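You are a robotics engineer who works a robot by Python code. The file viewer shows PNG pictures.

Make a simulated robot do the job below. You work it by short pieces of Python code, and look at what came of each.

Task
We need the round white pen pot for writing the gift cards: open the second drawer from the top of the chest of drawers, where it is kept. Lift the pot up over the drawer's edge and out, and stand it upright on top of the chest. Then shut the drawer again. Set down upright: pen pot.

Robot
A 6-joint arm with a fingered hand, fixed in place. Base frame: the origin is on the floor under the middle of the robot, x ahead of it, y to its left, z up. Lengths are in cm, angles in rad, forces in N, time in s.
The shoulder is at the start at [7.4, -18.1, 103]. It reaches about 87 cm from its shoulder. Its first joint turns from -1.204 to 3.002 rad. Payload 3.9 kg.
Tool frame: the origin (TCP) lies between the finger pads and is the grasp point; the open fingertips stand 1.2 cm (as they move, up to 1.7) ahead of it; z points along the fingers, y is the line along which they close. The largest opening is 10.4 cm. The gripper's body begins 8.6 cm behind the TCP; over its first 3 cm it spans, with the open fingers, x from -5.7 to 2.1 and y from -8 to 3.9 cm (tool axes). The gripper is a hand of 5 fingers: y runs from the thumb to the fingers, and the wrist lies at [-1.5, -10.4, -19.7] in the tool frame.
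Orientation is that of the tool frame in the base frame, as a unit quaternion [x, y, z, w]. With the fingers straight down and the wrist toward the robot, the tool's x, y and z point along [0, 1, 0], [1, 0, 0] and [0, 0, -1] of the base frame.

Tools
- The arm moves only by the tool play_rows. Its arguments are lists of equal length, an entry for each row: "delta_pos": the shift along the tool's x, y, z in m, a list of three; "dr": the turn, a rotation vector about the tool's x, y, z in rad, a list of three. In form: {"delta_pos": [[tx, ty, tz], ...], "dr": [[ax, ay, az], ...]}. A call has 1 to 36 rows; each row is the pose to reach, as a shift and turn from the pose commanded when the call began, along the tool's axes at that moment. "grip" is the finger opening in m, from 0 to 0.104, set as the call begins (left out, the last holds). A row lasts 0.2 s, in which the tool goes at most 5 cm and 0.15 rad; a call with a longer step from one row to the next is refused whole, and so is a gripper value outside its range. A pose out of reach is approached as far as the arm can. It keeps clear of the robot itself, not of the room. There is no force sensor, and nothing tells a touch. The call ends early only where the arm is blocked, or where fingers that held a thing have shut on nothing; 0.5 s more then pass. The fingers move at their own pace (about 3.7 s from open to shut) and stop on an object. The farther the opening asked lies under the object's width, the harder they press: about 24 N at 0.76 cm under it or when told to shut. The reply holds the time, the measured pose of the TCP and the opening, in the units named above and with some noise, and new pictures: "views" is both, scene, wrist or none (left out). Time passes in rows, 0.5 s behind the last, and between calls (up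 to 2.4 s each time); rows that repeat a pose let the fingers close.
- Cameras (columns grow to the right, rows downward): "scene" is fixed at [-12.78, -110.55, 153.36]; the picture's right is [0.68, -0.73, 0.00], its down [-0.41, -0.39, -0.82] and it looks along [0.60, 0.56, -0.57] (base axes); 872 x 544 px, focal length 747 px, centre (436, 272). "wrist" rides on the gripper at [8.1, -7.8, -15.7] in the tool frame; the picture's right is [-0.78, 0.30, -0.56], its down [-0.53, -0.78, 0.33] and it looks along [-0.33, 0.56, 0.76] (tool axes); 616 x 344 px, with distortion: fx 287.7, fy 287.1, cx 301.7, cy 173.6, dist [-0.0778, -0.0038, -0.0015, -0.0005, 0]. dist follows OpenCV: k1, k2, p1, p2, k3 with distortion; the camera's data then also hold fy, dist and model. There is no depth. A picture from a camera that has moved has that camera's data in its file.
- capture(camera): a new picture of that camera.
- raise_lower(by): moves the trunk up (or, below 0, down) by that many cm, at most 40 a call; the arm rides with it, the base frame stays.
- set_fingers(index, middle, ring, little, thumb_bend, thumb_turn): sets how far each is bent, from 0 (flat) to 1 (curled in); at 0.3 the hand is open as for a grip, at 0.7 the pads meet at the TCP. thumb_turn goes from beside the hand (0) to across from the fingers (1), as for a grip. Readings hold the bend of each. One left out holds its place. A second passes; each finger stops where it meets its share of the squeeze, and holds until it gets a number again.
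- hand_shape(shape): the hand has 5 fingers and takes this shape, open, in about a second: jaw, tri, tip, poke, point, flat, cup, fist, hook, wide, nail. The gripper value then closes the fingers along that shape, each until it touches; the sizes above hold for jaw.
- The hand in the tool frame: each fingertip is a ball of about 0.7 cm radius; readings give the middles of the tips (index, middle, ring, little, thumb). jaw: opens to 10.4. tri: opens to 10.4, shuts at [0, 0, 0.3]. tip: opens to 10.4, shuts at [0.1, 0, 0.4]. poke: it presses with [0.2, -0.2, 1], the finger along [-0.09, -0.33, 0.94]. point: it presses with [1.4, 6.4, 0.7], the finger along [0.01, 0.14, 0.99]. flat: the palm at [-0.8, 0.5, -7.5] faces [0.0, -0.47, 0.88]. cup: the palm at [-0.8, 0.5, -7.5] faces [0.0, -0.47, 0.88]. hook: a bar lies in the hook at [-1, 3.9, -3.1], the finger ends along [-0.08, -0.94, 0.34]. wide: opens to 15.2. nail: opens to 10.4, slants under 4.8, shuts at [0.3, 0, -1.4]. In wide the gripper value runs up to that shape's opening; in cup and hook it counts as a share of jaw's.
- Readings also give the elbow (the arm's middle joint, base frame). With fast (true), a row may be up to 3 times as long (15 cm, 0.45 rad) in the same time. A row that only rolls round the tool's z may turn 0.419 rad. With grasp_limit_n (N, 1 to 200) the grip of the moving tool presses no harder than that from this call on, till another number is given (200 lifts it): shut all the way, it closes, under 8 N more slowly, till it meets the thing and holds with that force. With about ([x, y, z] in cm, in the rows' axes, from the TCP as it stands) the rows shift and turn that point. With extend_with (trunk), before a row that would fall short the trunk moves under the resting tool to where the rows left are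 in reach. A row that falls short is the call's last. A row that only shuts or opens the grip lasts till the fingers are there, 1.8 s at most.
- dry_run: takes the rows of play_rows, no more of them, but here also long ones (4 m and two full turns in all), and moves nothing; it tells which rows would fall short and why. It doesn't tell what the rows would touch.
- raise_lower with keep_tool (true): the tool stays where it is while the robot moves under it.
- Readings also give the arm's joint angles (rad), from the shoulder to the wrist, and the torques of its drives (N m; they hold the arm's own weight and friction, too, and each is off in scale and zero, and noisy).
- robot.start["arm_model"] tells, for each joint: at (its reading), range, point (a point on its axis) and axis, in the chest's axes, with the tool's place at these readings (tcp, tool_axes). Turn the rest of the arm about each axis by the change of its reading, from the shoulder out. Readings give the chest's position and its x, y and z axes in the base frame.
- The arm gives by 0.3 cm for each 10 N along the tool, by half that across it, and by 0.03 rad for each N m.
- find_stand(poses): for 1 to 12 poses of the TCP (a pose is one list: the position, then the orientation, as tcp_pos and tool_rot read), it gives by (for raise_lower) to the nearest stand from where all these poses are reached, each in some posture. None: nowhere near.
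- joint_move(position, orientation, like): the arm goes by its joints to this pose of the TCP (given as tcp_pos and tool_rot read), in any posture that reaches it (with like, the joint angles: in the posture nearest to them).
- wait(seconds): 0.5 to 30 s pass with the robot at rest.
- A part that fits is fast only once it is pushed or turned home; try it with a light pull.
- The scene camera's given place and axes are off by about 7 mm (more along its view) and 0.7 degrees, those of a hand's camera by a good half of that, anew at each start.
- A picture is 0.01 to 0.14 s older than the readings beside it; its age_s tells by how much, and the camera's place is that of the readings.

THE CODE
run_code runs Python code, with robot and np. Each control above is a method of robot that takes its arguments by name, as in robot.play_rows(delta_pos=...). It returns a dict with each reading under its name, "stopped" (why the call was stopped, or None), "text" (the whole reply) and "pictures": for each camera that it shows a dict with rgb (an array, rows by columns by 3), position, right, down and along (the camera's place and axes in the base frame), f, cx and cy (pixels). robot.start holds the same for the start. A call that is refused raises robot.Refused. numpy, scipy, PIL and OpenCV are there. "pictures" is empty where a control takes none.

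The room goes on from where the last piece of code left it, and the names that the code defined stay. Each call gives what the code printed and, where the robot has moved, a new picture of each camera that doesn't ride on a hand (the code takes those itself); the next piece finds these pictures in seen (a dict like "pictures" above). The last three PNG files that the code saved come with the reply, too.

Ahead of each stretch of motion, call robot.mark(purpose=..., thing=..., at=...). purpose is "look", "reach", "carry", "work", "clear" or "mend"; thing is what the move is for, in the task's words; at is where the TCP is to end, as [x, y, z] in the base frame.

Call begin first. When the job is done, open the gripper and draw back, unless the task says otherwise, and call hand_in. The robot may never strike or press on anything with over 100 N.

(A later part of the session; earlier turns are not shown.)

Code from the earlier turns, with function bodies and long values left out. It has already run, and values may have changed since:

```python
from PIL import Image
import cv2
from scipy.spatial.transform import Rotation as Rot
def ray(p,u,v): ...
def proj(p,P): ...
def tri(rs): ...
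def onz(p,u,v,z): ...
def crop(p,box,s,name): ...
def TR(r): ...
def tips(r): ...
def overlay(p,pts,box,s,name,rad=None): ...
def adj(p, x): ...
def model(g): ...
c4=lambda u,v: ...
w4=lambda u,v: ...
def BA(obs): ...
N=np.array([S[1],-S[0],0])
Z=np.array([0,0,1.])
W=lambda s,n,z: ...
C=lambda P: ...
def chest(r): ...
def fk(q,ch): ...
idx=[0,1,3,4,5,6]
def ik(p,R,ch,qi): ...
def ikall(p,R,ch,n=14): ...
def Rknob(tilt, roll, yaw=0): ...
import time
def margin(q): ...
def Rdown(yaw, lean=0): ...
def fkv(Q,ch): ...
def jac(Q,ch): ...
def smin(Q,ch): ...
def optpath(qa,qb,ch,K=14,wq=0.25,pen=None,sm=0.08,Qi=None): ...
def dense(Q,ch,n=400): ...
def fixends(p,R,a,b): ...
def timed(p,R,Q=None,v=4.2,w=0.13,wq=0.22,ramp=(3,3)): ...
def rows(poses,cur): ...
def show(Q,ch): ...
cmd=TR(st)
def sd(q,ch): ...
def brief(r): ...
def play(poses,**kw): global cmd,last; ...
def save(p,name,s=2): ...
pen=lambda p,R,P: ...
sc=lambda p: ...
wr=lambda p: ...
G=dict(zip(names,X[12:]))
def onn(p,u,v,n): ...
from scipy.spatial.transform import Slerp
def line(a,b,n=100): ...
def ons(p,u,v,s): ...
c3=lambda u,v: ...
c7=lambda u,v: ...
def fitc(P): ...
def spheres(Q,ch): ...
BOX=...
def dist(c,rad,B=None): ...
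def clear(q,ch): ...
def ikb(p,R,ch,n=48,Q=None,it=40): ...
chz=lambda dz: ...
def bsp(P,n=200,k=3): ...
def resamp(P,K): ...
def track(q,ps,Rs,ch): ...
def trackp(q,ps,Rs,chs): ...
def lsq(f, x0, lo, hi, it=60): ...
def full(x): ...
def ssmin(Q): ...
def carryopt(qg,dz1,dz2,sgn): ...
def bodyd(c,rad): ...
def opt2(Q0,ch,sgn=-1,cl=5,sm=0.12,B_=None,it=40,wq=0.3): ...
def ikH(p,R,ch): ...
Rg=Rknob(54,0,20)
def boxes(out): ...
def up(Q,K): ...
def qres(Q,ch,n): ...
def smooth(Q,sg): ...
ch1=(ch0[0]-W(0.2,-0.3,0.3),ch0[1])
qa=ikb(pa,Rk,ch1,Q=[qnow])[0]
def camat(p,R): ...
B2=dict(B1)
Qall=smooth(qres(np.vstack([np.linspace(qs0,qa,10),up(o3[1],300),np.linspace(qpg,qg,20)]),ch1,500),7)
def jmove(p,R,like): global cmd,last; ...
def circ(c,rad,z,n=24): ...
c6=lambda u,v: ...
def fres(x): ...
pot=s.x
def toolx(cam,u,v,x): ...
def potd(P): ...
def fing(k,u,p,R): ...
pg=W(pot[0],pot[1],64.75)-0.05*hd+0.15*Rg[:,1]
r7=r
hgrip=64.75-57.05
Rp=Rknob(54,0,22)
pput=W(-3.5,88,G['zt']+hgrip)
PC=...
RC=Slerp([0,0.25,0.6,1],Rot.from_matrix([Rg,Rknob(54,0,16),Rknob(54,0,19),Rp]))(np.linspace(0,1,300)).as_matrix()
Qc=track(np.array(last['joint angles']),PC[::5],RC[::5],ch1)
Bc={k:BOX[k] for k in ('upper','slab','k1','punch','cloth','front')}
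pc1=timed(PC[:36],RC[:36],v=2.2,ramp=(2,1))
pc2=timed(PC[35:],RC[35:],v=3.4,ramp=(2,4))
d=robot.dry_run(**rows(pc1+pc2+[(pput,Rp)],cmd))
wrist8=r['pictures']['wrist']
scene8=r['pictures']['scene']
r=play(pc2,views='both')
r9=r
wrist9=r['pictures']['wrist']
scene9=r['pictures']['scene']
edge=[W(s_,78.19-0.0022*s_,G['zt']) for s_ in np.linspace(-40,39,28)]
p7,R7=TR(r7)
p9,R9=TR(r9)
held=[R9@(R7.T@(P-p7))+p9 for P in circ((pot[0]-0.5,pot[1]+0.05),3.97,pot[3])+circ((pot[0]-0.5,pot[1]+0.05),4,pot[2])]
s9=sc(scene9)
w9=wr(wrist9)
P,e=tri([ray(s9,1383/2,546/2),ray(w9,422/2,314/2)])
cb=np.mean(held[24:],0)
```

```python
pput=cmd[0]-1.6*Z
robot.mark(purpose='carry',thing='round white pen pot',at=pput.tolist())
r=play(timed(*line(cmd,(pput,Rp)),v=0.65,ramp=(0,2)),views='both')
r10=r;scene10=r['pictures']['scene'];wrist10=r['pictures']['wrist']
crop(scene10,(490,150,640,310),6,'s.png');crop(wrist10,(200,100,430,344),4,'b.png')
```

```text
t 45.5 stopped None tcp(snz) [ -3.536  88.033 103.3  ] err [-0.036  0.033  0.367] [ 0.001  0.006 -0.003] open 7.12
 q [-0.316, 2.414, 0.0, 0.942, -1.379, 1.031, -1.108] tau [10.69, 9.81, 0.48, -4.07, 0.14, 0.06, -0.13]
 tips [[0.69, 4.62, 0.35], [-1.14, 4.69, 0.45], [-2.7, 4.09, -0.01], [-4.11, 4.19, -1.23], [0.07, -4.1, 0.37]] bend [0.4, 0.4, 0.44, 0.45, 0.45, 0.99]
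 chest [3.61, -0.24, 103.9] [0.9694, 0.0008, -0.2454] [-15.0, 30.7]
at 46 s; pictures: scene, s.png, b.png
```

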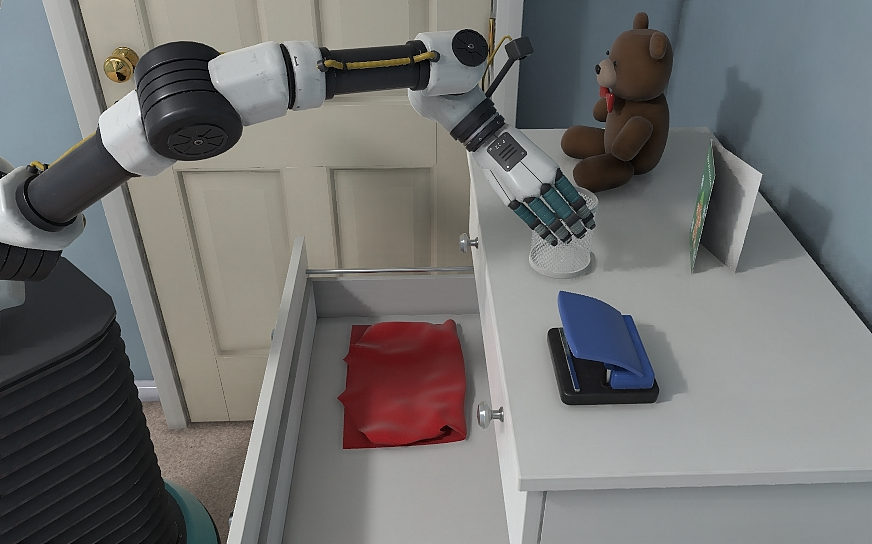

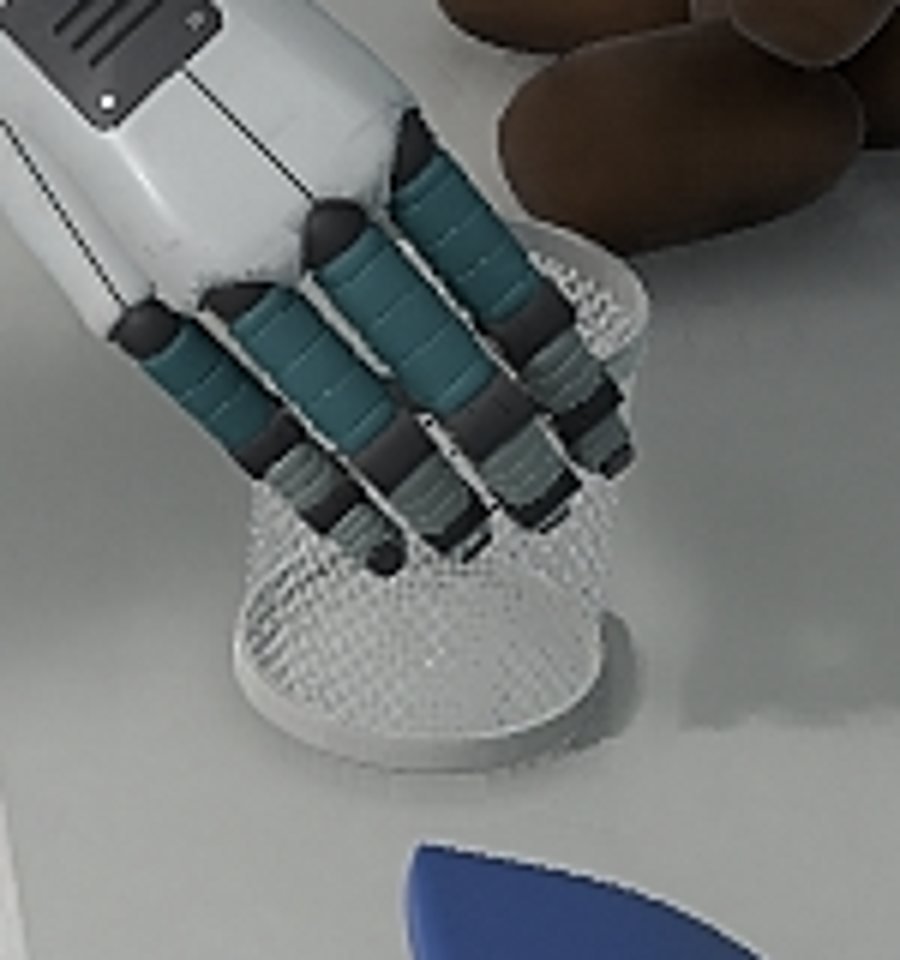

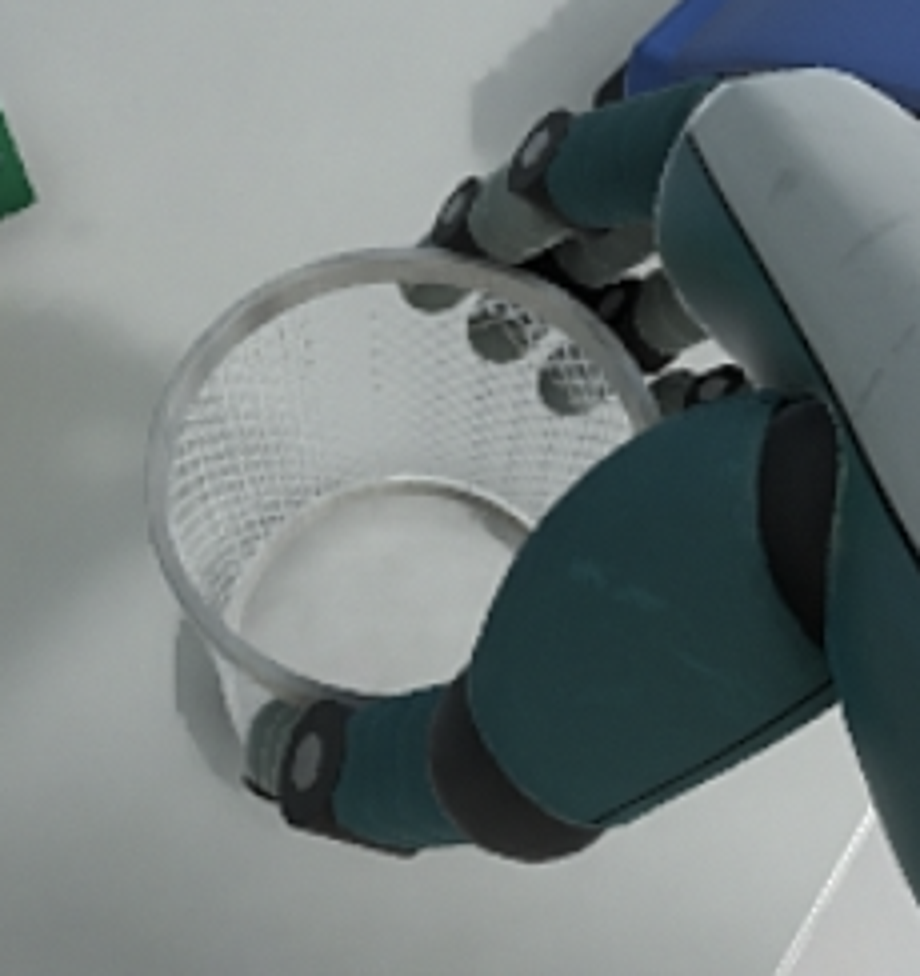

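```python
qn=ikb(*cmd,ch1,Q=[np.array(last['joint angles'])])[0]
pr=pput-5.5*Rp[:,2]+W(0,-0.5,0.5);qr=ikb(pr,Rp,ch1,Q=[qn])[0];print(C(pr),qr)
B3={k:BOX[k] for k in ('upper','slab','floor','k1','k2','k3','k4','cloth','table','teddy','punch')};B3['front']=B2['front'];B3['pot']=([-8.3,83.8,95],[0.3,92.3,104.8])
t0=time.time();outs=[]
for s_,tilt,yaw,roll in [(-27,10,0,0),(-12,10,0,0),(-12,20,20,0),(-12,20,30,10),(-5,20,30,0)]:
    Re=Rot.from_rotvec(N*np.radians(roll)).as_matrix()@Rknob(tilt,0,yaw);pe=W(s_,40.5,70.5)
    qe=ikb(pe,Re,ch1,Q=[qa])
    if not qe: print('no',s_,tilt,yaw);continue
    qe=qe[0];Qp=track(qe,[W(s_,n_,69.5) for n_ in np.linspace(43,78.5,10)],[Re]*10,ch1)
    if Qp is None: print('no push',s_,tilt,yaw);continue
    print(s_,tilt,yaw,roll,qe.round(2),Qp[-1].round(2),'mg',min(map(margin,Qp)).round(2),'sm',smin(Qp,ch1).min().round(2),'body',bodyd(*spheres(qe,ch1)).min().round(1))
    Qi=up(np.array([qr,[0.1,1.9,0,1.7,-1.55,0.35,-1.7],Qall[220],Qall[120],qe]),17)
    o=opt2(Qi,ch1,B_=B3,it=35,sm=0.06,cl=5);outs.append((o,pe,Re));print('   ',np.round([o[0],*o[2:]],2),time.time()-t0)
o=min(outs,key=lambda o:o[0][0]);show(o[0][1],ch1)
```

```text
[ -4.711  84.503 107.883] [-0.135  2.403  0.     1.051 -1.441  1.135 -1.125]
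-27 10 0 0 [-1.03  0.41  0.    2.1  -1.21 -1.58 -2.48] [-0.13  0.91  0.    1.31 -0.63 -1.18 -2.73] mg 0.18 sm 0.15 body 5.0
    [56.34 89.97  3.47  0.04  2.18] 2.7093188762664795
no push -12 10 0
no push -12 20 20
-12 20 30 10 [-1.04  0.32  0.    2.23 -1.47 -1.04 -2.61] [-0.21  0.98  0.    1.51 -0.63 -0.78 -2.78] mg 0.18 sm 0.08 body 2.7
    [54.83 84.85  3.23  0.04  1.24] 5.5901172161102295
no -5 20 30
[-0.14  2.4   1.05 -1.44  1.14 -1.13] tcp [ -5.  85. 108.] wr [  0.  69. 123.] el [-15.  42. 124.] -0.259
[ 0.02  2.33  1.17 -1.46  0.96 -1.22] tcp [ -2.  84. 111.] wr [ -2.  66. 124.] el [-19.  41. 124.] -0.252
[ 0.15  2.23  1.26 -1.47  0.77 -1.32] tcp [  1.  83. 113.] wr [ -5.  65. 124.] el [-23.  40. 123.] -0.226
[ 0.26  2.09  1.35 -1.48  0.57 -1.43] tcp [  4.  82. 114.] wr [ -7.  64. 122.] el [-26.  41. 119.] -0.182
[ 0.34  1.91  1.42 -1.48  0.37 -1.57] tcp [  7.  80. 114.] wr [ -8.  64. 118.] el [-28.  42. 114.] -0.123
[ 0.38  1.69  1.49 -1.47  0.14 -1.75] tcp [ 10.  78. 112.] wr [ -8.  64. 112.] el [-29.  43. 107.] -0.046
[ 0.36  1.44  1.57 -1.45 -0.18 -1.95] tcp [ 12.  76. 111.] wr [ -5.  63. 103.] el [-29.  44.  99.] -0.051
[ 0.27  1.29  1.7  -1.36 -0.44 -2.15] tcp [ 12.  72. 109.] wr [-3. 60. 98.] el [-28.  43.  94.] -0.107
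[ 0.16  1.2   1.87 -1.27 -0.67 -2.35] tcp [ 12.  68. 106.] wr [-1. 54. 94.] el [-28.  41.  91.] -0.112
[ 0.03  1.13  2.05 -1.2  -0.88 -2.52] tcp [ 11.  63. 104.] wr [-0. 48. 92.] el [-29.  39.  88.] -0.098
[-0.12  1.05  2.23 -1.2  -1.06 -2.66] tcp [  9.  58. 102.] wr [-1. 42. 90.] el [-30.  36.  86.] -0.084
[-0.29  0.95  2.36 -1.27 -1.17 -2.74] tcp [ 6. 54. 99.] wr [-2. 37. 88.] el [-32.  32.  85.] -0.084
[-0.46  0.84  2.39 -1.43 -1.24 -2.76] tcp [ 3. 51. 95.] wr [-4. 32. 85.] el [-34.  27.  84.] -0.118
[-0.64  0.71  2.39 -1.58 -1.28 -2.74] tcp [-1. 48. 91.] wr [-6. 28. 82.] el [-35.  21.  85.] -0.157
[-0.83  0.55  2.39 -1.65 -1.27 -2.73] tcp [-4. 45. 87.] wr [-8. 24. 80.] el [-37.  14.  87.] -0.191
[-0.99  0.41  2.36 -1.63 -1.2  -2.7 ] tcp [-8. 42. 81.] wr [-11.  20.  79.] el [-37.   8.  90.] -0.223
[-1.04  0.32  2.23 -1.47 -1.04 -2.61] tcp [-12.  40.  70.] wr [-13.  19.  76.] el [-36.   5.  91.] -0.276
at 46 s; pictures: none, as the robot has not moved
```

```python
Re=Rknob(10,0,0);pe=W(-26,40,72);qe=ikb(pe,Re,ch1,Q=[qa])[0]
pf=W(-26.5,42.0,68.7);qf=ikb(pf,Re,ch1,Q=[qe])[0]
Qi=up(outs[0][0][1],19);Qi[-1]=qe
o4=opt2(Qi,ch1,B_=B3,it=40,sm=0.08,cl=5.5);print(np.round([o4[0],*o4[2:]],2))
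Q3=smooth(qres(np.vstack([np.linspace(qn,qr,12),up(o4[1],300),np.linspace(qe,qf,10)]),ch1,500),7)
P3,R3,_,_=fkv(Q3,ch1);P3,R3=fixends(P3,R3,cmd,(pf,Re))
B4=dict(B3);B4['front']=BOX['front'];B4.pop('pot')
off=W(pot[0]+3.97,pot[1]-88.07,66.2-104.75)
for k in [0,5,10,15]+list(range(20,500,20))+[499]:
    c,rad=spheres(Q3[k],ch1);d=dist(c,rad,B4)[0];i,j=np.unravel_index(d.argmin(),d.shape)
    print(k,Q3[k][idx].round(2),C(P3[k]).round(1),sd(Q3[k],ch1),d.min().round(1),i,list(B4)[j],bodyd(c,rad).min().round(1),'pot',min(fing(f,0,P3[k]+off,R3[k])[0] for f in 'imrlt').round(1))
push=[(W(-26.5,n_,68.7),Re) for n_ in (60,78.6)]
for kw in (dict(v=4,w=0.13,wq=0.18),dict(v=4.2,w=0.14,wq=0.25),dict(v=6,w=0.2,wq=0.35),dict(v=8,w=0.28,wq=0.5)):
    pth=timed(P3,R3,Q3,ramp=(3,2),**kw);print(len(pth),robot.dry_run(**rows((pth+push)[:36],cmd))['text'].split('\n')[0])
```

```text
[54.3  89.56  3.53  0.05  2.56]
0 [-0.33  2.41  0.93 -1.37  1.03 -1.12] [ -3.5  88.  102.9] -0.23 5.6 27 slab 14.3 pot -0.4
5 [-0.28  2.41  0.96 -1.38  1.05 -1.12] [ -3.7  87.2 104.1] -0.24 5.5 28 punch 14.3 pot 0.1
10 [-0.24  2.41  0.99 -1.4   1.08 -1.12] [ -4.   86.4 105.3] -0.24 5.2 28 punch 14.3 pot 0.6
15 [-0.2   2.4   1.01 -1.42  1.1  -1.13] [ -4.2  85.7 106.4] -0.25 5.2 28 punch 14.3 pot 1.3
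20 [-0.15  2.4   1.04 -1.43  1.1  -1.13] [ -4.3  85.1 107.4] -0.25 5.4 28 punch 14.4 pot 1.9
40 [-0.02  2.37  1.13 -1.45  1.02 -1.19] [ -2.9  84.  110.3] -0.26 7.7 28 punch 14.9 pot 3.3
60 [ 0.08  2.31  1.21 -1.47  0.89 -1.27] [ -0.8  83.3 112.4] -0.25 10.4 28 punch 15.7 pot 4.9
80 [ 0.18  2.23  1.28 -1.47  0.75 -1.35] [  1.3  82.5 113.7] -0.23 12.9 24 punch 16.9 pot 6.0
100 [ 0.26  2.12  1.35 -1.47  0.61 -1.45] [  3.5  81.5 114.2] -0.19 13.5 25 teddy 18.2 pot 6.1
120 [ 0.32  1.99  1.4  -1.47  0.46 -1.56] [  5.8  80.4 114.1] -0.15 11.4 25 teddy 19.5 pot 5.9
140 [ 0.37  1.84  1.45 -1.47  0.31 -1.69] [  7.9  79.3 113.5] -0.1 10.0 25 teddy 20.6 pot 6.5
160 [ 0.38  1.68  1.49 -1.47  0.13 -1.82] [  9.7  78.2 112.6] -0.04 9.6 26 teddy 21.2 pot 6.9
180 [ 0.38  1.52  1.53 -1.46 -0.07 -1.94] [ 10.7  77.2 111.7] -0.01 9.7 27 teddy 21.4 pot 7.4
200 [ 0.35  1.38  1.59 -1.43 -0.29 -2.08] [ 11.1  75.6 110.6] -0.08 7.2 11 slab 20.9 pot 8.3
220 [ 0.27  1.28  1.69 -1.35 -0.51 -2.24] [ 11.   73.  109.1] -0.11 7.7 19 slab 20.0 pot 9.9
240 [ 0.18  1.22  1.82 -1.25 -0.73 -2.41] [ 10.1  70.  107.5] -0.11 6.6 2 front 19.3 pot 11.3
260 [ 0.08  1.16  1.96 -1.18 -0.94 -2.56] [  8.7  66.8 106. ] -0.1 6.6 2 front 18.6 pot 13.2
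280 [-0.01  1.1   2.12 -1.13 -1.13 -2.69] [  6.7  63.5 104.4] -0.09 7.2 1 front 18.0 pot 15.6
300 [-0.11  1.03  2.25 -1.13 -1.29 -2.79] [  4.1  60.1 102.6] -0.08 6.1 11 front 16.2 pot 18.3
320 [-0.24  0.96  2.36 -1.18 -1.42 -2.85] [  1.1  57.  100.3] -0.08 5.6 11 front 12.2 pot 21.5
340 [-0.37  0.88  2.39 -1.28 -1.52 -2.86] [-2.3 54.4 97.5] -0.1 5.8 11 front 9.7 pot 24.8
360 [-0.5   0.8   2.39 -1.38 -1.6  -2.85] [-5.7 51.9 94.5] -0.13 7.2 11 front 7.4 pot 28.4
380 [-0.62  0.72  2.38 -1.46 -1.67 -2.83] [-9.2 49.3 91.5] -0.16 9.4 19 front 5.5 pot 32.5
400 [-0.75  0.62  2.38 -1.49 -1.71 -2.8 ] [-12.6  46.7  88.6] -0.19 8.1 21 front 4.4 pot 36.9
420 [-0.86  0.53  2.36 -1.49 -1.72 -2.76] [-16.1  44.4  85.6] -0.21 6.7 24 front 3.9 pot 40.1
440 [-0.95  0.45  2.33 -1.44 -1.7  -2.7 ] [-19.4  42.6  82. ] -0.24 4.7 28 front 3.9 pot 42.1
460 [-1.01  0.4   2.27 -1.36 -1.66 -2.63] [-22.4  41.2  77.8] -0.28 3.2 27 front 4.4 pot 43.8
480 [-1.03  0.38  2.18 -1.27 -1.61 -2.56] [-25.1  40.3  73.3] -0.31 3.4 25 front 4.3 pot 45.1
499 [-0.95  0.41  2.04 -1.2  -1.56 -2.5 ] [-26.5  42.   68.7] -0.36 1.8 25 front 4.6 pot 43.9
36 every row is in reach
34 every row is in reach
25 would fall short: row 11 (row 11: the arm can't take that pose from this posture; short by 1.6 cm and 0.175 rad; another posture of the arm reaches the last pose; with extend_with the robot looks for a place from which the rows are in reach)
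19 would fall short: row 8, 9, 10, 11, 12, 13, 14, 15, 16, 17, 18, 19, 20, 21 (row 8: the arm can't take that pose from this posture; short by 1.2 cm and 0.14 rad; another posture of the arm reaches the last pose; with extend_with the robot looks for a place from which the rows are in reach)
at 46 s; pictures: scene
```

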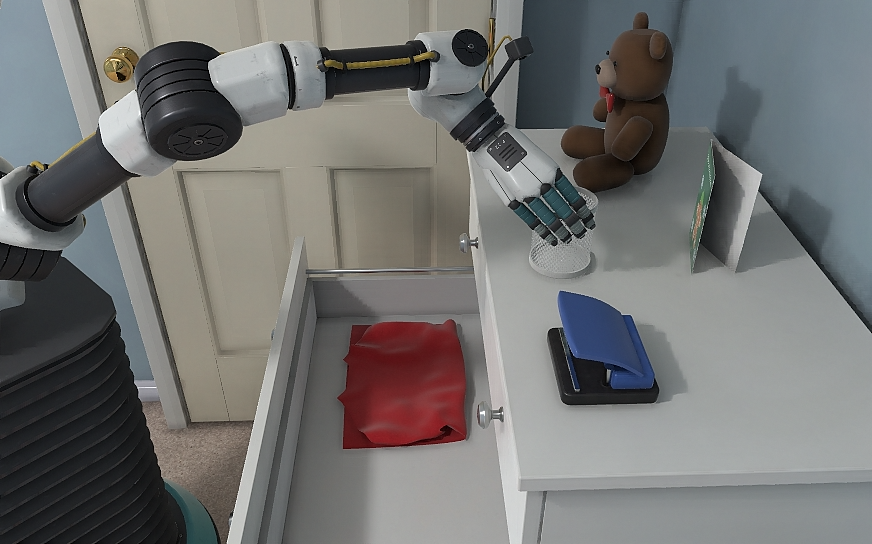

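```python
kc=45
robot.mark(purpose='clear',thing='round white pen pot',at=P3[kc].tolist())
r=play([cmd],grip=0.104,views='wrist');crop(r['pictures']['wrist'],(200,100,430,344),3,'a.png')
assert r['opening']>9.5
r=play(timed(P3[:kc+1],R3[:kc+1],Q3[:kc+1],v=2.8,w=0.1,ramp=(2,1)),views='both')
r11=r;scene11=r['pictures']['scene'];wrist11=r['pictures']['wrist']
save(wrist11,'w.png')
```

```text
t 47.1 stopped None tcp(snz) [ -3.508  88.09  102.9  ] err [-0.008  0.09  -0.033] [-0.002 -0.001 -0.001] open 9.78
 q [-0.321, 2.412, 0.0, 0.939, -1.375, 1.031, -1.112] tau [12.41, 12.14, 0.42, -6.07, -0.1, -0.24, -0.08]
 tips [[0.53, 5.4, 0.45], [-1.11, 5.97, 0.36], [-2.7, 5.91, 0.02], [-4.3, 5.52, -1.73], [-0.01, -5.91, 0.22]] bend [0.32, 0.3, 0.3, 0.33, 0.34, 0.97]
 chest [3.74, -0.45, 103.87] [0.9692, 0.001, -0.2461] [-15.0, 30.7]
t 48.9 stopped None tcp(snz) [ -2.289  83.985 110.92 ] err [0.056 0.103 0.053] [-0.003 -0.002  0.001] open 9.78
 q [0.003, 2.363, 0.0, 1.154, -1.457, 0.995, -1.206] tau [9.19, 14.31, 0.53, -5.65, 0.01, -0.44, -0.03]
 tips [[0.53, 5.4, 0.45], [-1.11, 5.97, 0.36], [-2.7, 5.91, 0.02], [-4.3, 5.52, -1.73], [0.0, -6.02, 0.2]] bend [0.32, 0.3, 0.3, 0.33, 0.34, 0.97]
 chest [3.7, -0.44, 103.87] [0.9693, 0.001, -0.2458] [-15.0, 30.7]
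at 49 s; pictures: scene, a.png, w.png
```

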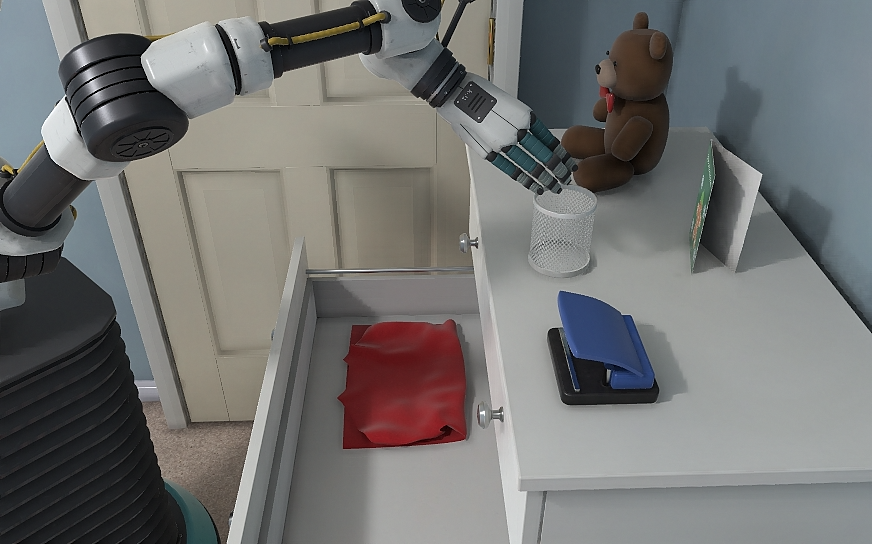

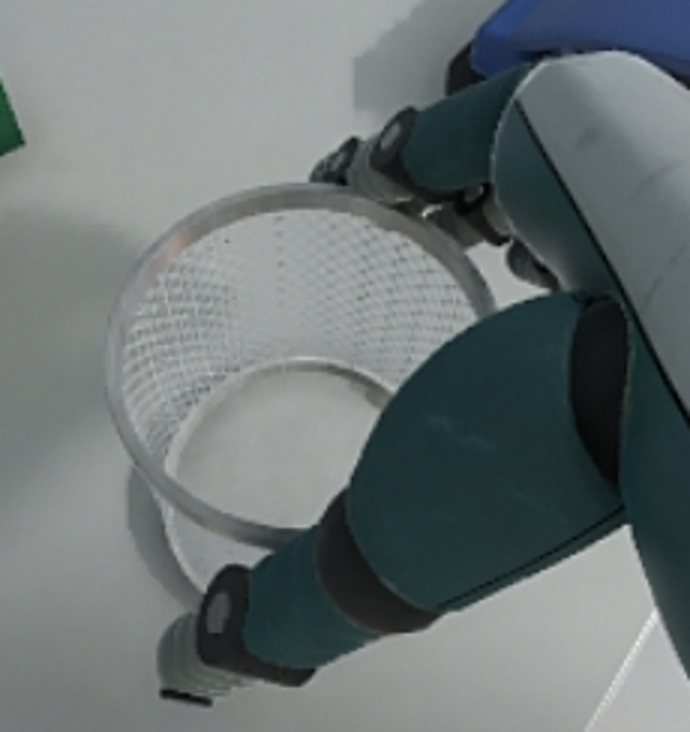

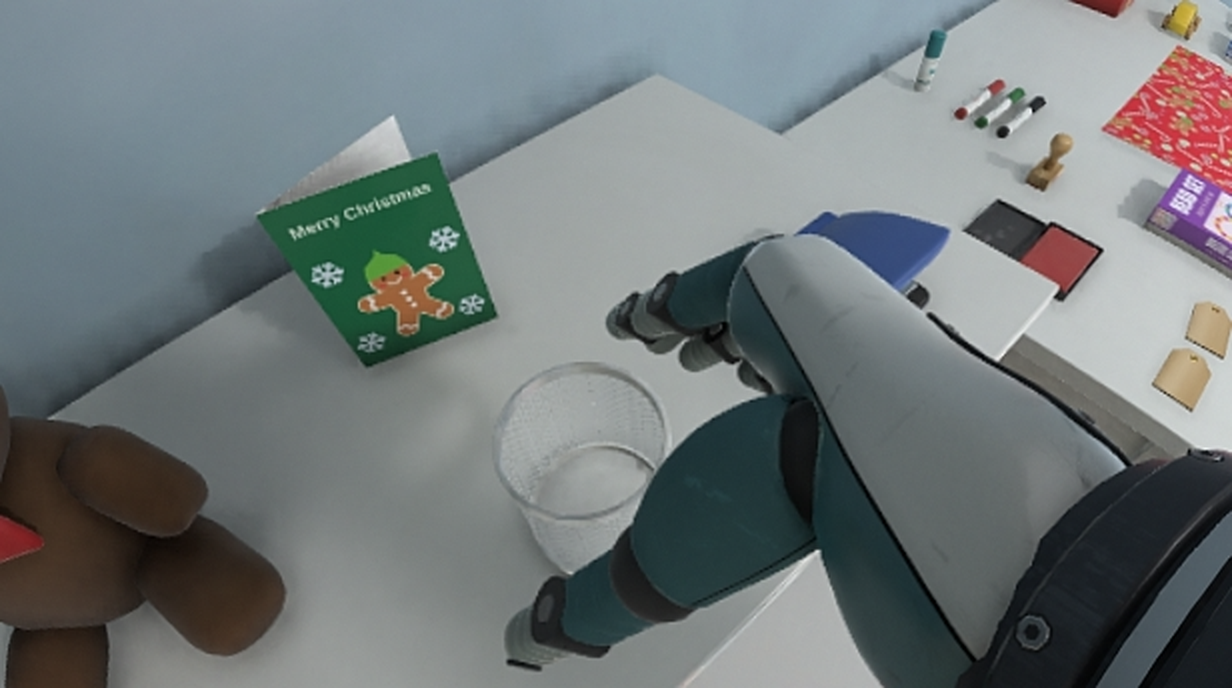

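```python
print('table corner',[C(onz(w9,1172/2,400/2,z)) for z in (72,78)])
pathD=timed(P3[kc:],R3[kc:],Q3[kc:],v=4,w=0.13,wq=0.17,ramp=(1,3));print(len(pathD))
c,rad=spheres(Q3[kc::5],ch1);tc=C(onz(w9,1172/2,400/2,76))
dt_=dist(c,rad,{'t':([-160,tc[1]-2,0],[tc[0]+2,123,78])}).min();print('table clearance',dt_)
d=robot.dry_run(**rows((pathD+push)[:36],cmd));print(d['text'])
assert 'every row is in reach' in d['text'] and dt_>3
robot.mark(purpose='reach',thing='front of the second drawer from the top',at=pf.tolist())
r=play(pathD,grip=0.015,views='both');print(qf)
r12=r;scene12=r['pictures']['scene'];wrist12=r['pictures']['wrist']
save(wrist12,'w.png');print(C(tips(r)))
```

```text
table corner [array([-59.307,  52.493,  72.   ]), array([-51.921,  56.103,  78.   ])]
33
table clearance 22.302627510356334
every row is in reach
fingertips at the last pose, as now bent (base frame): [[33.5, -78.5, 69.2], [33.0, -78.5, 67.6], [32.5, -78.1, 66.0], [31.3, -76.3, 64.8], [41.4, -70.1, 68.7]]
t 53.8 stopped None tcp(snz) [ 10.221  77.984 112.11 ] err [36.721 35.984 43.41 ] [ 1.33   0.288 -0.357] open 1.57
 q [0.386, 1.606, 0.0, 1.515, -1.485, 0.016, -1.861] tau [7.99, 16.56, 0.29, 0.05, 0.68, -0.94, -0.02]
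 tips [[0.57, 1.5, 0.41], [-1.03, 1.49, 0.4], [-2.81, 1.35, 0.02], [-4.25, 1.68, -1.2], [0.05, -1.44, 0.32]] bend [0.64, 0.64, 0.64, 0.64, 0.64, 1.0]
 chest [3.74, -0.55, 103.88] [0.9694, 0.0011, -0.2455] [-15.0, 30.7]
[-0.947  0.406  0.     2.041 -1.196 -1.558 -2.5  ]
[[ 10.375  79.357 113.023]
 [ 10.226  79.727 111.473]
 [  9.725  79.936 109.73 ]
 [  8.342  80.331 108.465]
 [ 10.823  76.676 111.785]]
at 54 s; pictures: scene, w.png
```

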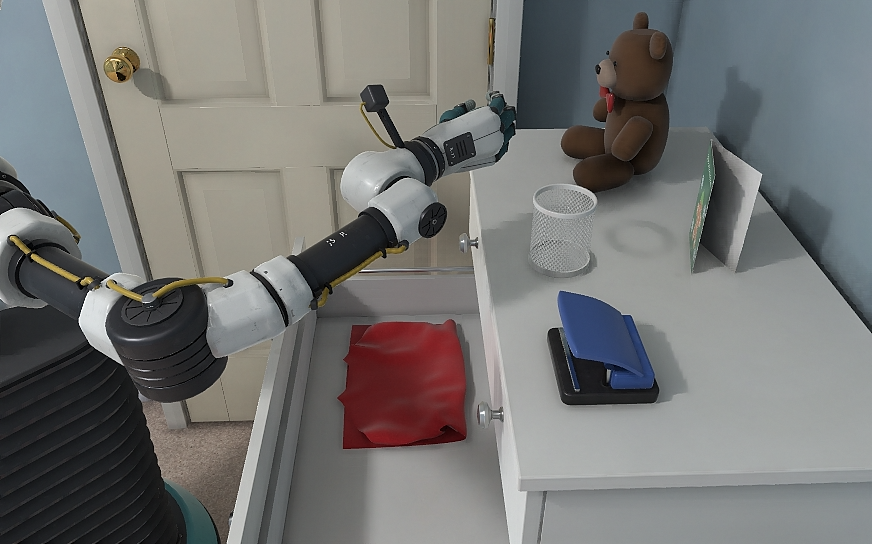

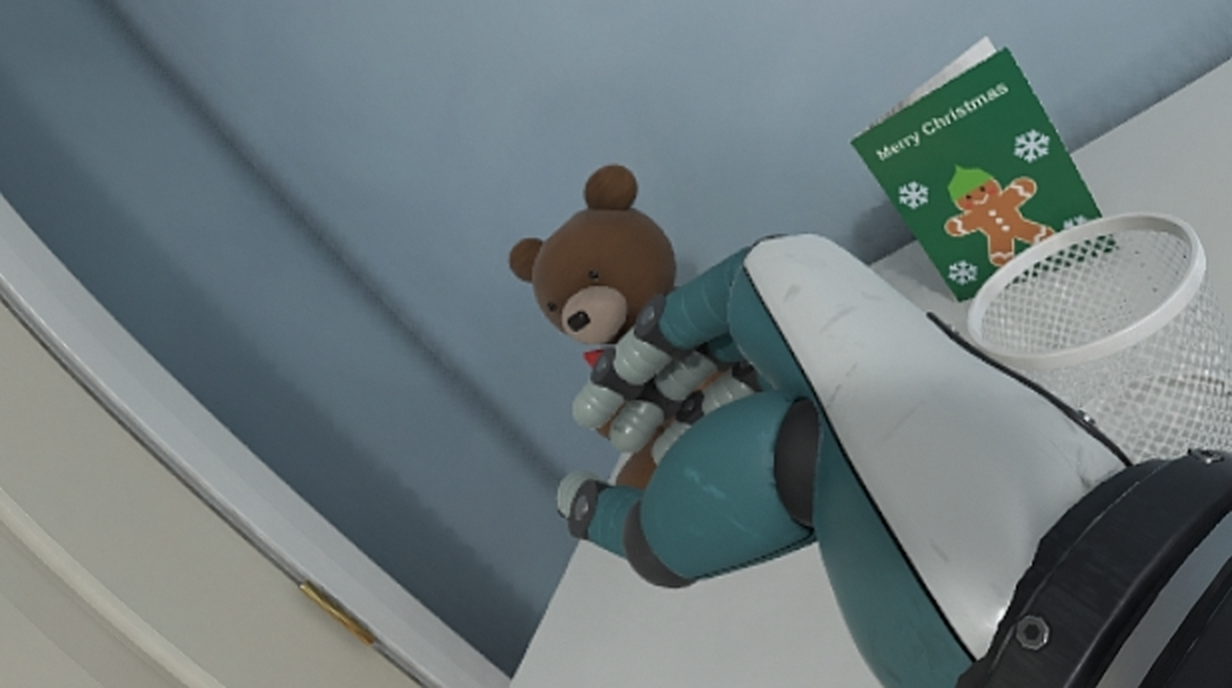

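```python
print(r12['text'])
for b in (210,225,250,280):
    Ql=np.linspace(np.array(last['joint angles']),Q3[b],20);print(b,dist(*spheres(Ql,ch1),B3).min().round(1),sd(Q3[b],ch1))
```

```text
time: 53.8
tcp_pos: [62.49, -47.76, 112.11]
tool_rot: [0.659, 0.289, 0.685, -0.11]
opening: 1.57
shape: jaw
bend: [0.64, 0.64, 0.64, 0.64, 0.64, 1.0]
fingertips: [[0.57, 1.5, 0.41], [-1.03, 1.49, 0.4], [-2.81, 1.35, 0.02], [-4.25, 1.68, -1.2], [0.05, -1.44, 0.32]]
joint angles: [0.386, 1.606, 0.0, 1.515, -1.485, 0.016, -1.861]
joint torques: [7.99, 16.56, 0.29, 0.05, 0.68, -0.94, -0.02]
elbow: [10.17, -51.22, 104.44]
out of reach, approached as far as the arm can: row 11 (row 11: the arm can't take that pose from this posture; short by 1.0 cm and 0.105 rad)
joints allow a turn about the tool's z of: [0.0, 0.0]
trunk travel left (down, up): [-15.0, 30.7]
chest position: [3.74, -0.55, 103.88]
chest axes: [[0.9694, 0.0011, -0.2455], [0.0, 1.0, 0.0045], [0.2455, -0.0043, 0.9694]]
210 5.3 -0.1
225 5.3 -0.12
250 5.3 -0.11
280 5.3 -0.09
at 54 s; pictures: none, as the robot has not moved
```

```python
kd=222
robot.mark(purpose='reach',thing='front of the second drawer from the top',at=pf.tolist())
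r=jmove(P3[kd],R3[kd],Q3[kd]);print(Q3[kd])
assert np.abs(np.array(r['joint angles'])-Q3[kd]).max()<0.15
pathE=timed(P3[kd:],R3[kd:],Q3[kd:],v=4,w=0.12,wq=0.17,ramp=(1,3));print(len(pathE))
d=robot.dry_run(**rows((pathE+push)[:36],cmd));print(d['text'])
assert 'every row is in reach' in d['text']
r=play(pathE,views='both');print(qf)
if 'out of reach' in r['text']: print(r['text'])
r12=r;scene12=r['pictures']['scene'];wrist12=r['pictures']['wrist']
save(wrist12,'w.png');print(C(tips(r)))
```

```text
Traceback (most recent call last):
  File "code50", line 3, in <module>
    r=jmove(P3[kd],R3[kd],Q3[kd]);print(Q3[kd])
  File "code34", line 4, in jmove
    r=robot.joint_move(position=list(map(float,p)),orientation=Rot.from_matrix(R).as_quat().tolist(),like=list(map(float,like)))
Refused: it found no way there; nothing moved
at 54 s; pictures: scene
```

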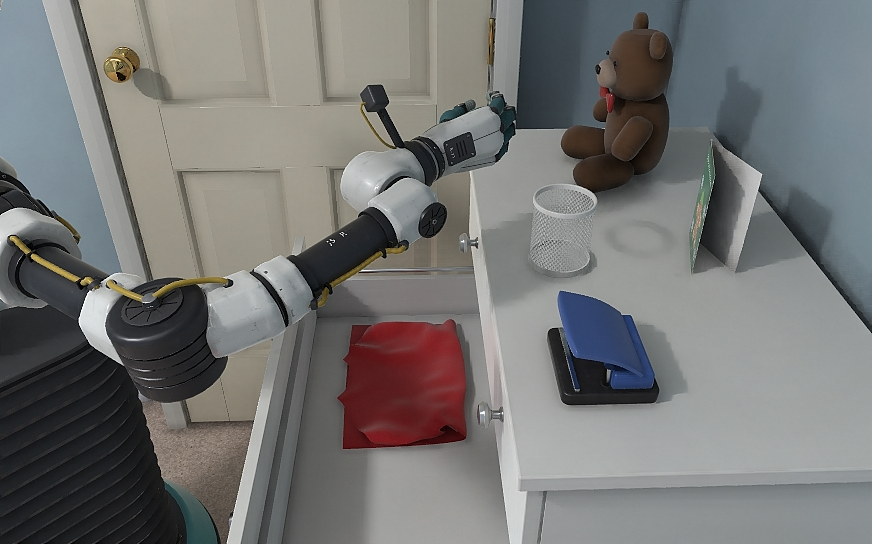

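```python
d=robot.dry_run(delta_pos=[[0,0,0]],dr=[[0,0,0]]);print(d['text']);print(tips(r12))
for k in (9,10,11): print(k+1,np.array(r12['fingertips'])[[0,3,4]]@pathD[k][1].T+pathD[k][0])
cmd=TR(r12);qc=np.array(r12['joint angles']);print(sd(qc,ch1))
Q4=smooth(qres(np.vstack([np.linspace(qc,Q3[222],50),Q3[223:]]),ch1,330),4)
P4,R4,_,_=fkv(Q4,ch1);P4,R4=fixends(P4,R4,cmd,(pf,Re))
print([sd(q,ch1) for q in Q4[:50:4]])
for wq in (0.1,0.13,0.17,0.25):
    pth=timed(P4,R4,Q4,v=4,w=0.13,wq=wq,ramp=(1,3));print(wq,len(pth),robot.dry_run(**rows((pth+push)[:36],cmd))['text'].split('\n')[0])
```

```text
every row is in reach
fingertips at the last pose, as now bent (base frame): [[63.5, -48.3, 113.2], [63.7, -48.7, 111.5], [63.5, -49.3, 109.9], [62.8, -50.5, 108.5], [61.9, -46.1, 111.8]]
[[ 63.572 -48.62  113.023]
 [ 63.728 -48.986 111.473]
 [ 63.524 -49.488 109.73 ]
 [ 62.828 -50.747 108.465]
 [ 61.987 -46.411 111.785]]
10 [[ 63.475 -48.47  113.106]
 [ 62.637 -50.615 108.572]
 [ 61.878 -46.26  111.887]]
11 [[ 63.218 -47.539 112.574]
 [ 62.981 -49.582 107.924]
 [ 61.757 -45.316 111.216]]
12 [[ 62.484 -46.592 111.888]
 [ 62.812 -48.499 107.186]
 [ 61.221 -44.315 110.425]]
-0.01
[-0.01, 0.0, 0.0, -0.01, -0.02, -0.03, -0.04, -0.05, -0.06, -0.08, -0.09, -0.1, -0.1]
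0.1 29 every row is in reach
0.13 25 every row is in reach
0.17 23 every row is in reach
0.25 23 every row is in reach
at 54 s; pictures: scene
```

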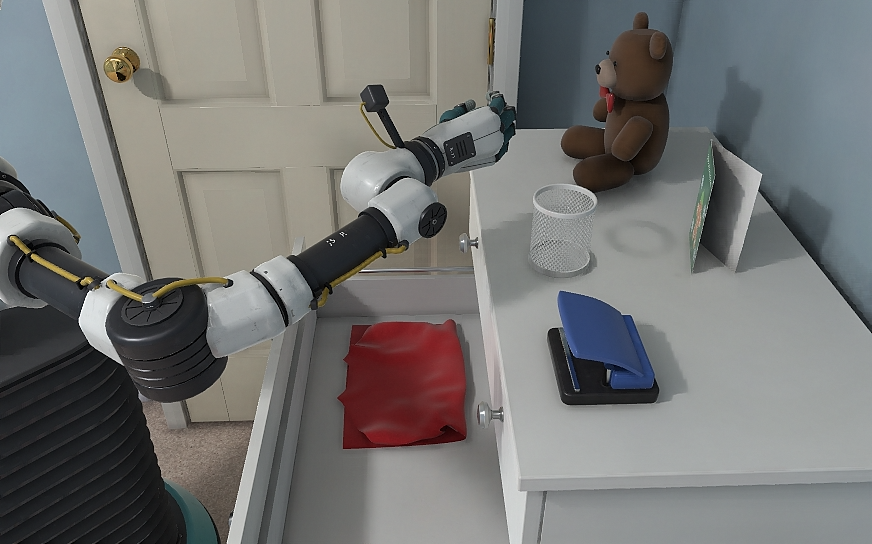

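```python
def getcmd():
    key='fingertips at the last pose, as now bent (base frame)'
    F=lambda dp,dr=(0,0,0):np.array(robot.dry_run(delta_pos=[list(map(float,dp))],dr=[list(dr)])[key]).mean(0)
    pl=[F(e) for e in np.eye(3)];mi=[F(-e) for e in np.eye(3)]
    M=(np.array(pl)-np.array(mi)).T/200;U,_,V=np.linalg.svd(M);R=U@V
    return np.mean(pl+mi,0)-R@np.array(last['fingertips']).mean(0),R
cmd=getcmd();print(C(cmd[0]),Rot.from_matrix(cmd[1].T@TR(r12)[1]).as_rotvec())
P4,R4,_,_=fkv(Q4,ch1);P4,R4=fixends(P4,R4,cmd,(pf,Re))
pathE=timed(P4,R4,Q4,v=4,w=0.13,wq=0.14,ramp=(0,3))
d=robot.dry_run(**rows(pathE+push,cmd));print(len(pathE),d['text'])
assert 'every row is in reach' in d['text']
robot.mark(purpose='reach',thing='front of the second drawer from the top',at=pf.tolist())
r=play(pathE,views='both');print(qf)
if 'out of reach' in r['text']: print(r['text'])
r13=r;scene13=r['pictures']['scene'];wrist13=r['pictures']['wrist']
save(wrist13,'w.png');print(C(tips(r)))
```

```text
[ 10.404  77.775 112.205] [ 0.003  0.004 -0.001]
24 every row is in reach
fingertips at the last pose, as now bent (base frame): [[36.3, -75.6, 69.2], [36.1, -75.4, 67.6], [35.6, -74.9, 66.0], [34.5, -74.0, 64.7], [38.3, -73.3, 68.7]]
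t 59.7 stopped None tcp(snz) [-26.374  41.901  68.78 ] err [ 0.126 -0.099  0.08 ] [-0.001 -0.001  0.001] open 1.57
 q [-0.939, 0.4, 0.0, 2.044, -1.199, -1.559, -2.512] tau [-7.78, 2.45, 0.41, 4.73, -0.84, -0.67, -0.11]
 tips [[0.57, 1.5, 0.41], [-1.03, 1.49, 0.4], [-2.81, 1.35, 0.02], [-4.25, 1.68, -1.2], [0.05, -1.44, 0.32]] bend [0.64, 0.64, 0.64, 0.64, 0.64, 1.0]
 chest [3.43, -0.33, 103.89] [0.97, 0.0007, -0.2431] [-15.0, 30.7]
[-0.947  0.406  0.     2.041 -1.196 -1.558 -2.5  ]
[[-27.875  42.403  69.268]
 [-27.863  42.114  67.694]
 [-27.72   41.43   66.008]
 [-28.047  39.977  64.802]
 [-24.934  42.226  68.775]]
at 60 s; pictures: scene, w.png
```

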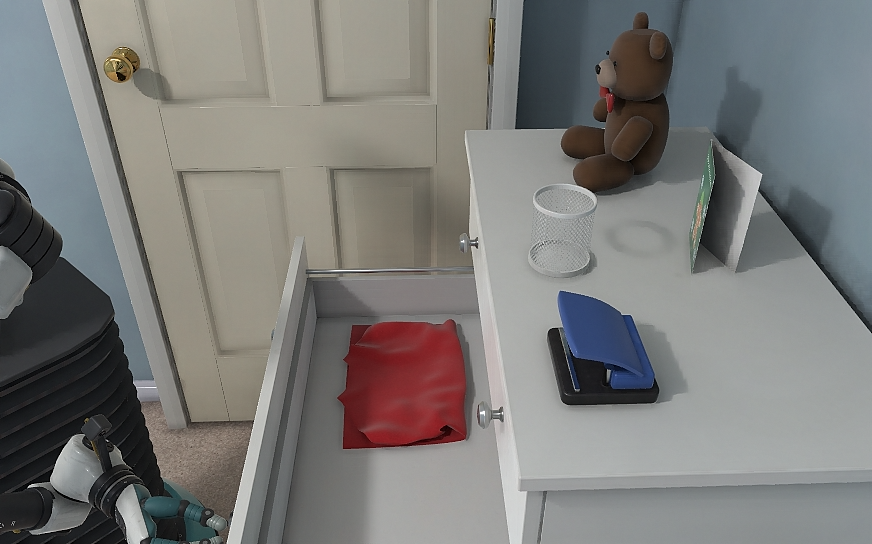

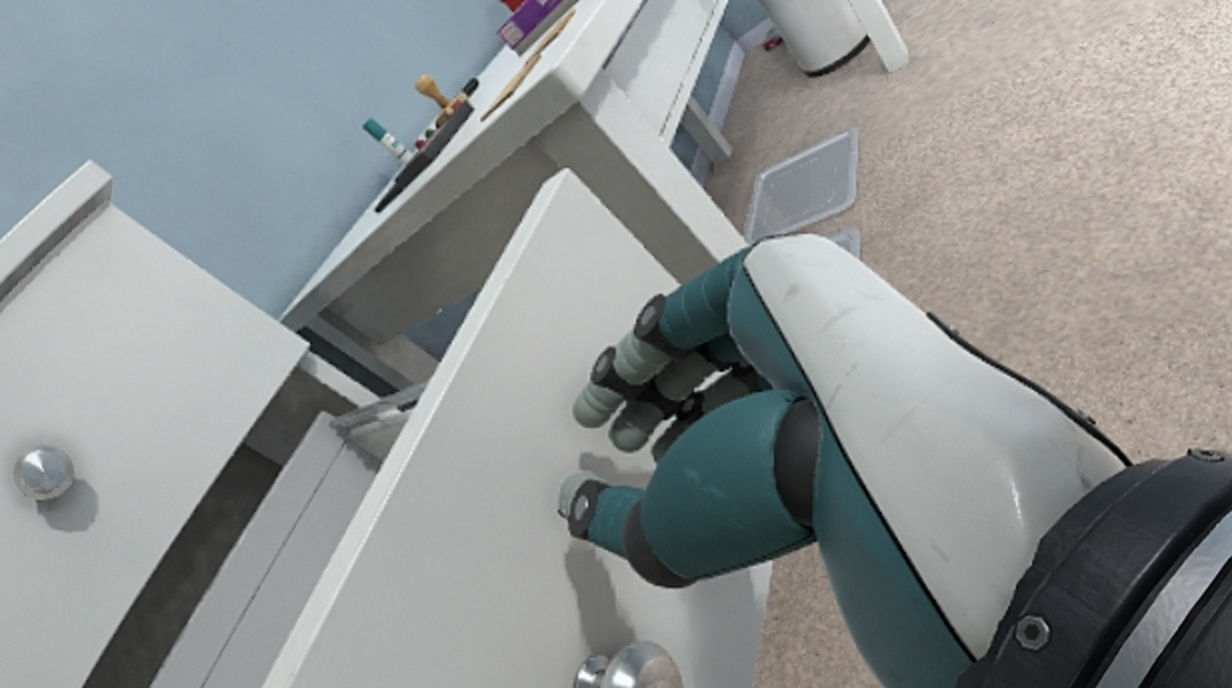

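```python
ps=W(-26.5,78.65,68.7)
pathF=timed(*line(cmd,(ps,Re)),v=2.2,ramp=(5,6))
Qp=track(np.array(last['joint angles']),*zip(*pathF),ch1)
d=dist(*spheres(Qp[-1],ch1),boxes(0))[0].min(1);print(len(pathF),d[:22].min(),d[-2:],smin(Qp,ch1).min())
robot.mark(purpose='work',thing='second drawer from the top',at=ps.tolist())
r=play(pathF,views='both')
if 'out of reach' in r['text']: print(r['text'])
r14=r;scene14=r['pictures']['scene'];wrist14=r['pictures']['wrist']
save(wrist14,'w.png');print(C(tips(r)))
box=(440,220,520,544)
im=Image.fromarray(np.hstack([a['rgb'][box[1]:box[3],box[0]:box[2]] for a in (scene0,scene14)]));im.resize((im.width*4,im.height*4),Image.BICUBIC).save('a.png')
```

```text
23 5.5598667861666256 [ 9.589 11.22 ] 0.1883270459829544
t 64.5 stopped None tcp(snz) [-26.697  77.857  68.65 ] err [-0.197 -0.793 -0.05 ] [-0.013  0.002  0.   ] open 1.64
 q [-0.096, 0.866, 0.0, 1.288, -0.665, -1.183, -2.747] tau [6.79, 18.69, 0.39, 3.64, -1.26, 1.65, -0.28]
 tips [[0.59, 1.18, 0.34], [-1.03, 1.49, 0.4], [-2.81, 1.35, 0.02], [-4.25, 1.68, -1.2], [-0.09, -1.52, 0.29]] bend [0.67, 0.64, 0.64, 0.64, 0.63, 1.0]
 chest [3.45, -0.22, 103.9] [0.9701, -0.0002, -0.2425] [-15.0, 30.7]
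[[-27.881  78.278  69.175]
 [-28.192  78.055  67.569]
 [-28.046  77.376  65.881]
 [-28.36   75.923  64.673]
 [-25.181  78.146  68.509]]
at 64 s; pictures: scene, w.png, a.png
```

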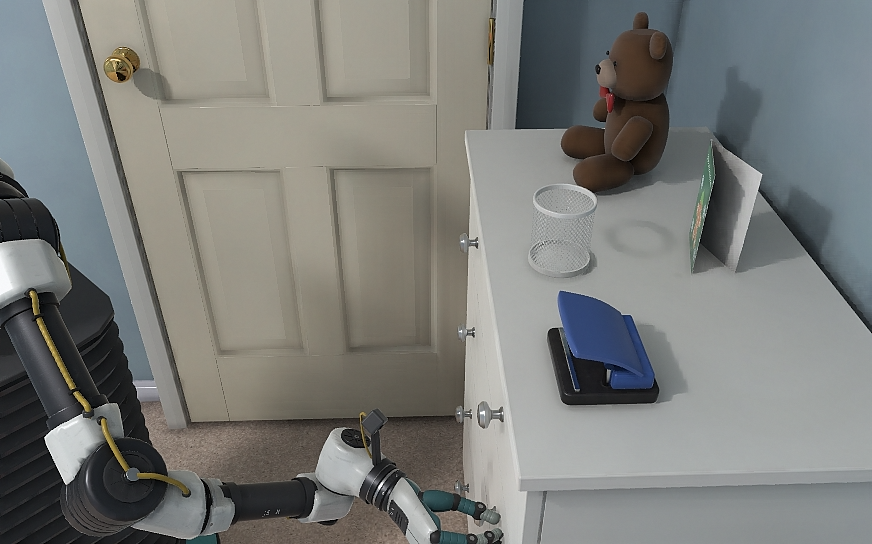

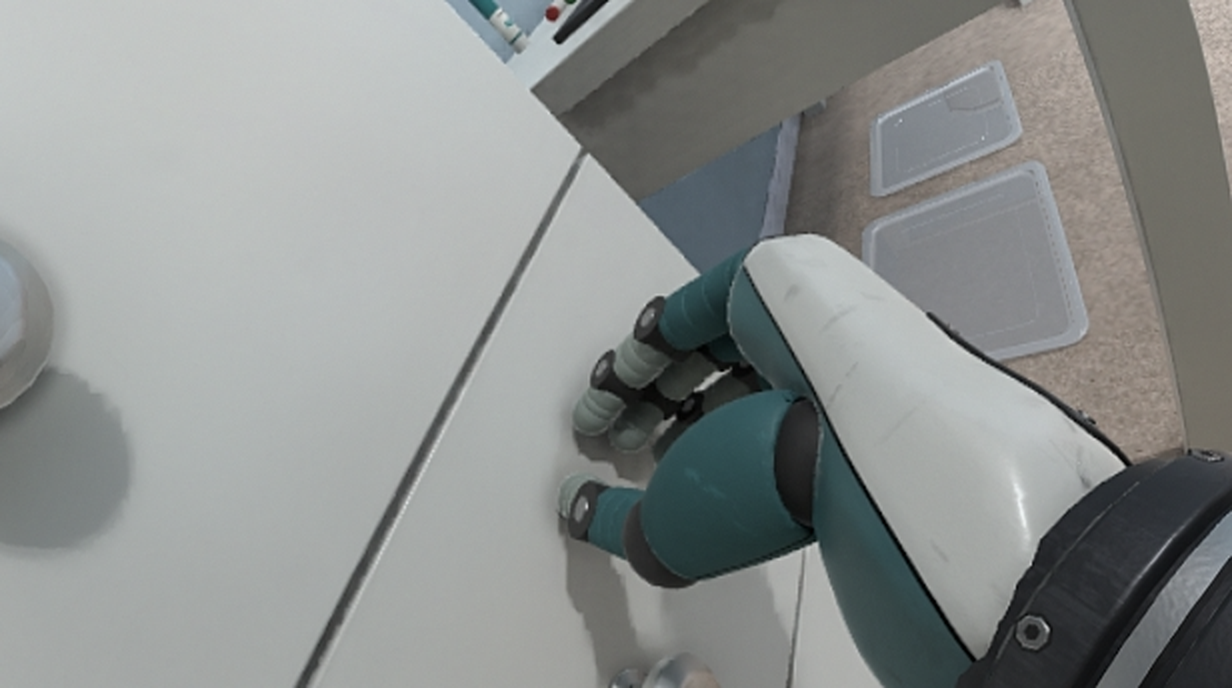

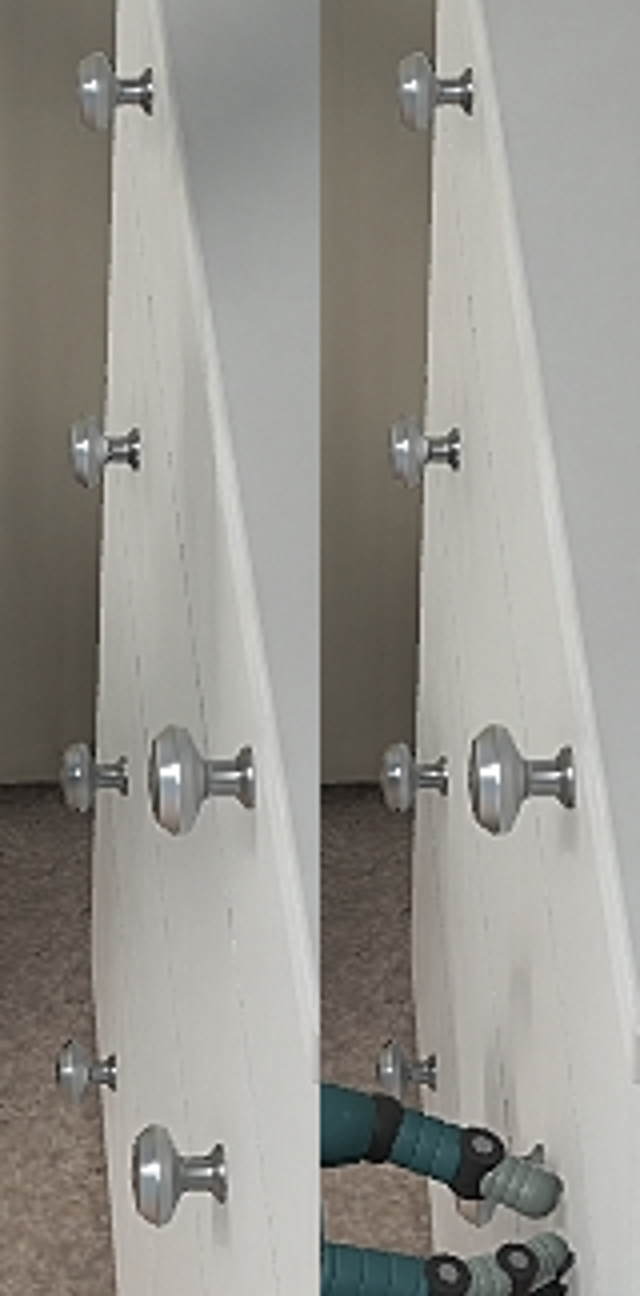

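```python
pend=W(-25,62,70)
robot.mark(purpose='clear',thing='second drawer from the top',at=pend.tolist())
r=play(timed(*line(cmd,(pend,Re)),v=2.2,ramp=(1,4)),grip=0.104,views='both')
scene15=r['pictures']['scene'];save(r['pictures']['wrist'],'w.png');save(scene15,'s.png')
g=lambda a:cv2.cvtColor(a['rgb'],cv2.COLOR_RGB2GRAY)
for nm,(x0_,y0_,x1_,y1_) in dict(near_knob=(470,498,499,530),far_knob=(455,322,477,343),punch=(545,288,662,408),card=(686,138,764,275),bear=(596,10,675,180)).items():
    m_=cv2.matchTemplate(g(scene15)[y0_-6:y1_+6,x0_-6:x1_+6],g(scene0)[y0_:y1_,x0_:x1_],cv2.TM_CCOEFF_NORMED);_,v,_,l=cv2.minMaxLoc(m_);print(nm,'shift px',l[0]-6,l[1]-6,round(v,3))
```

```text
t 67.0 stopped None tcp(snz) [-25.01   61.873  70.16 ] err [-0.01  -0.127  0.16 ] [-0.001 -0.002  0.001] open 9.59
 q [-0.641, 0.935, 0.0, 1.878, -0.639, -1.628, -2.553] tau [-1.17, 7.69, 0.41, 3.5, -0.99, -0.68, -0.13]
 tips [[0.56, 5.96, 0.32], [-1.04, 5.96, 0.37], [-2.77, 5.92, 0.04], [-4.22, 5.68, -1.84], [-0.09, -6.0, 0.13]] bend [0.3, 0.3, 0.3, 0.3, 0.34, 0.97]
 chest [3.64, -0.25, 103.83] [0.9698, 0.0009, -0.244] [-15.0, 30.7]
near_knob shift px 0 0 0.984
far_knob shift px 0 0 0.987
punch shift px 0 0 0.999
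card shift px 0 0 0.999
bear shift px 0 0 0.993
at 67 s; pictures: scene, w.png, s.png
```

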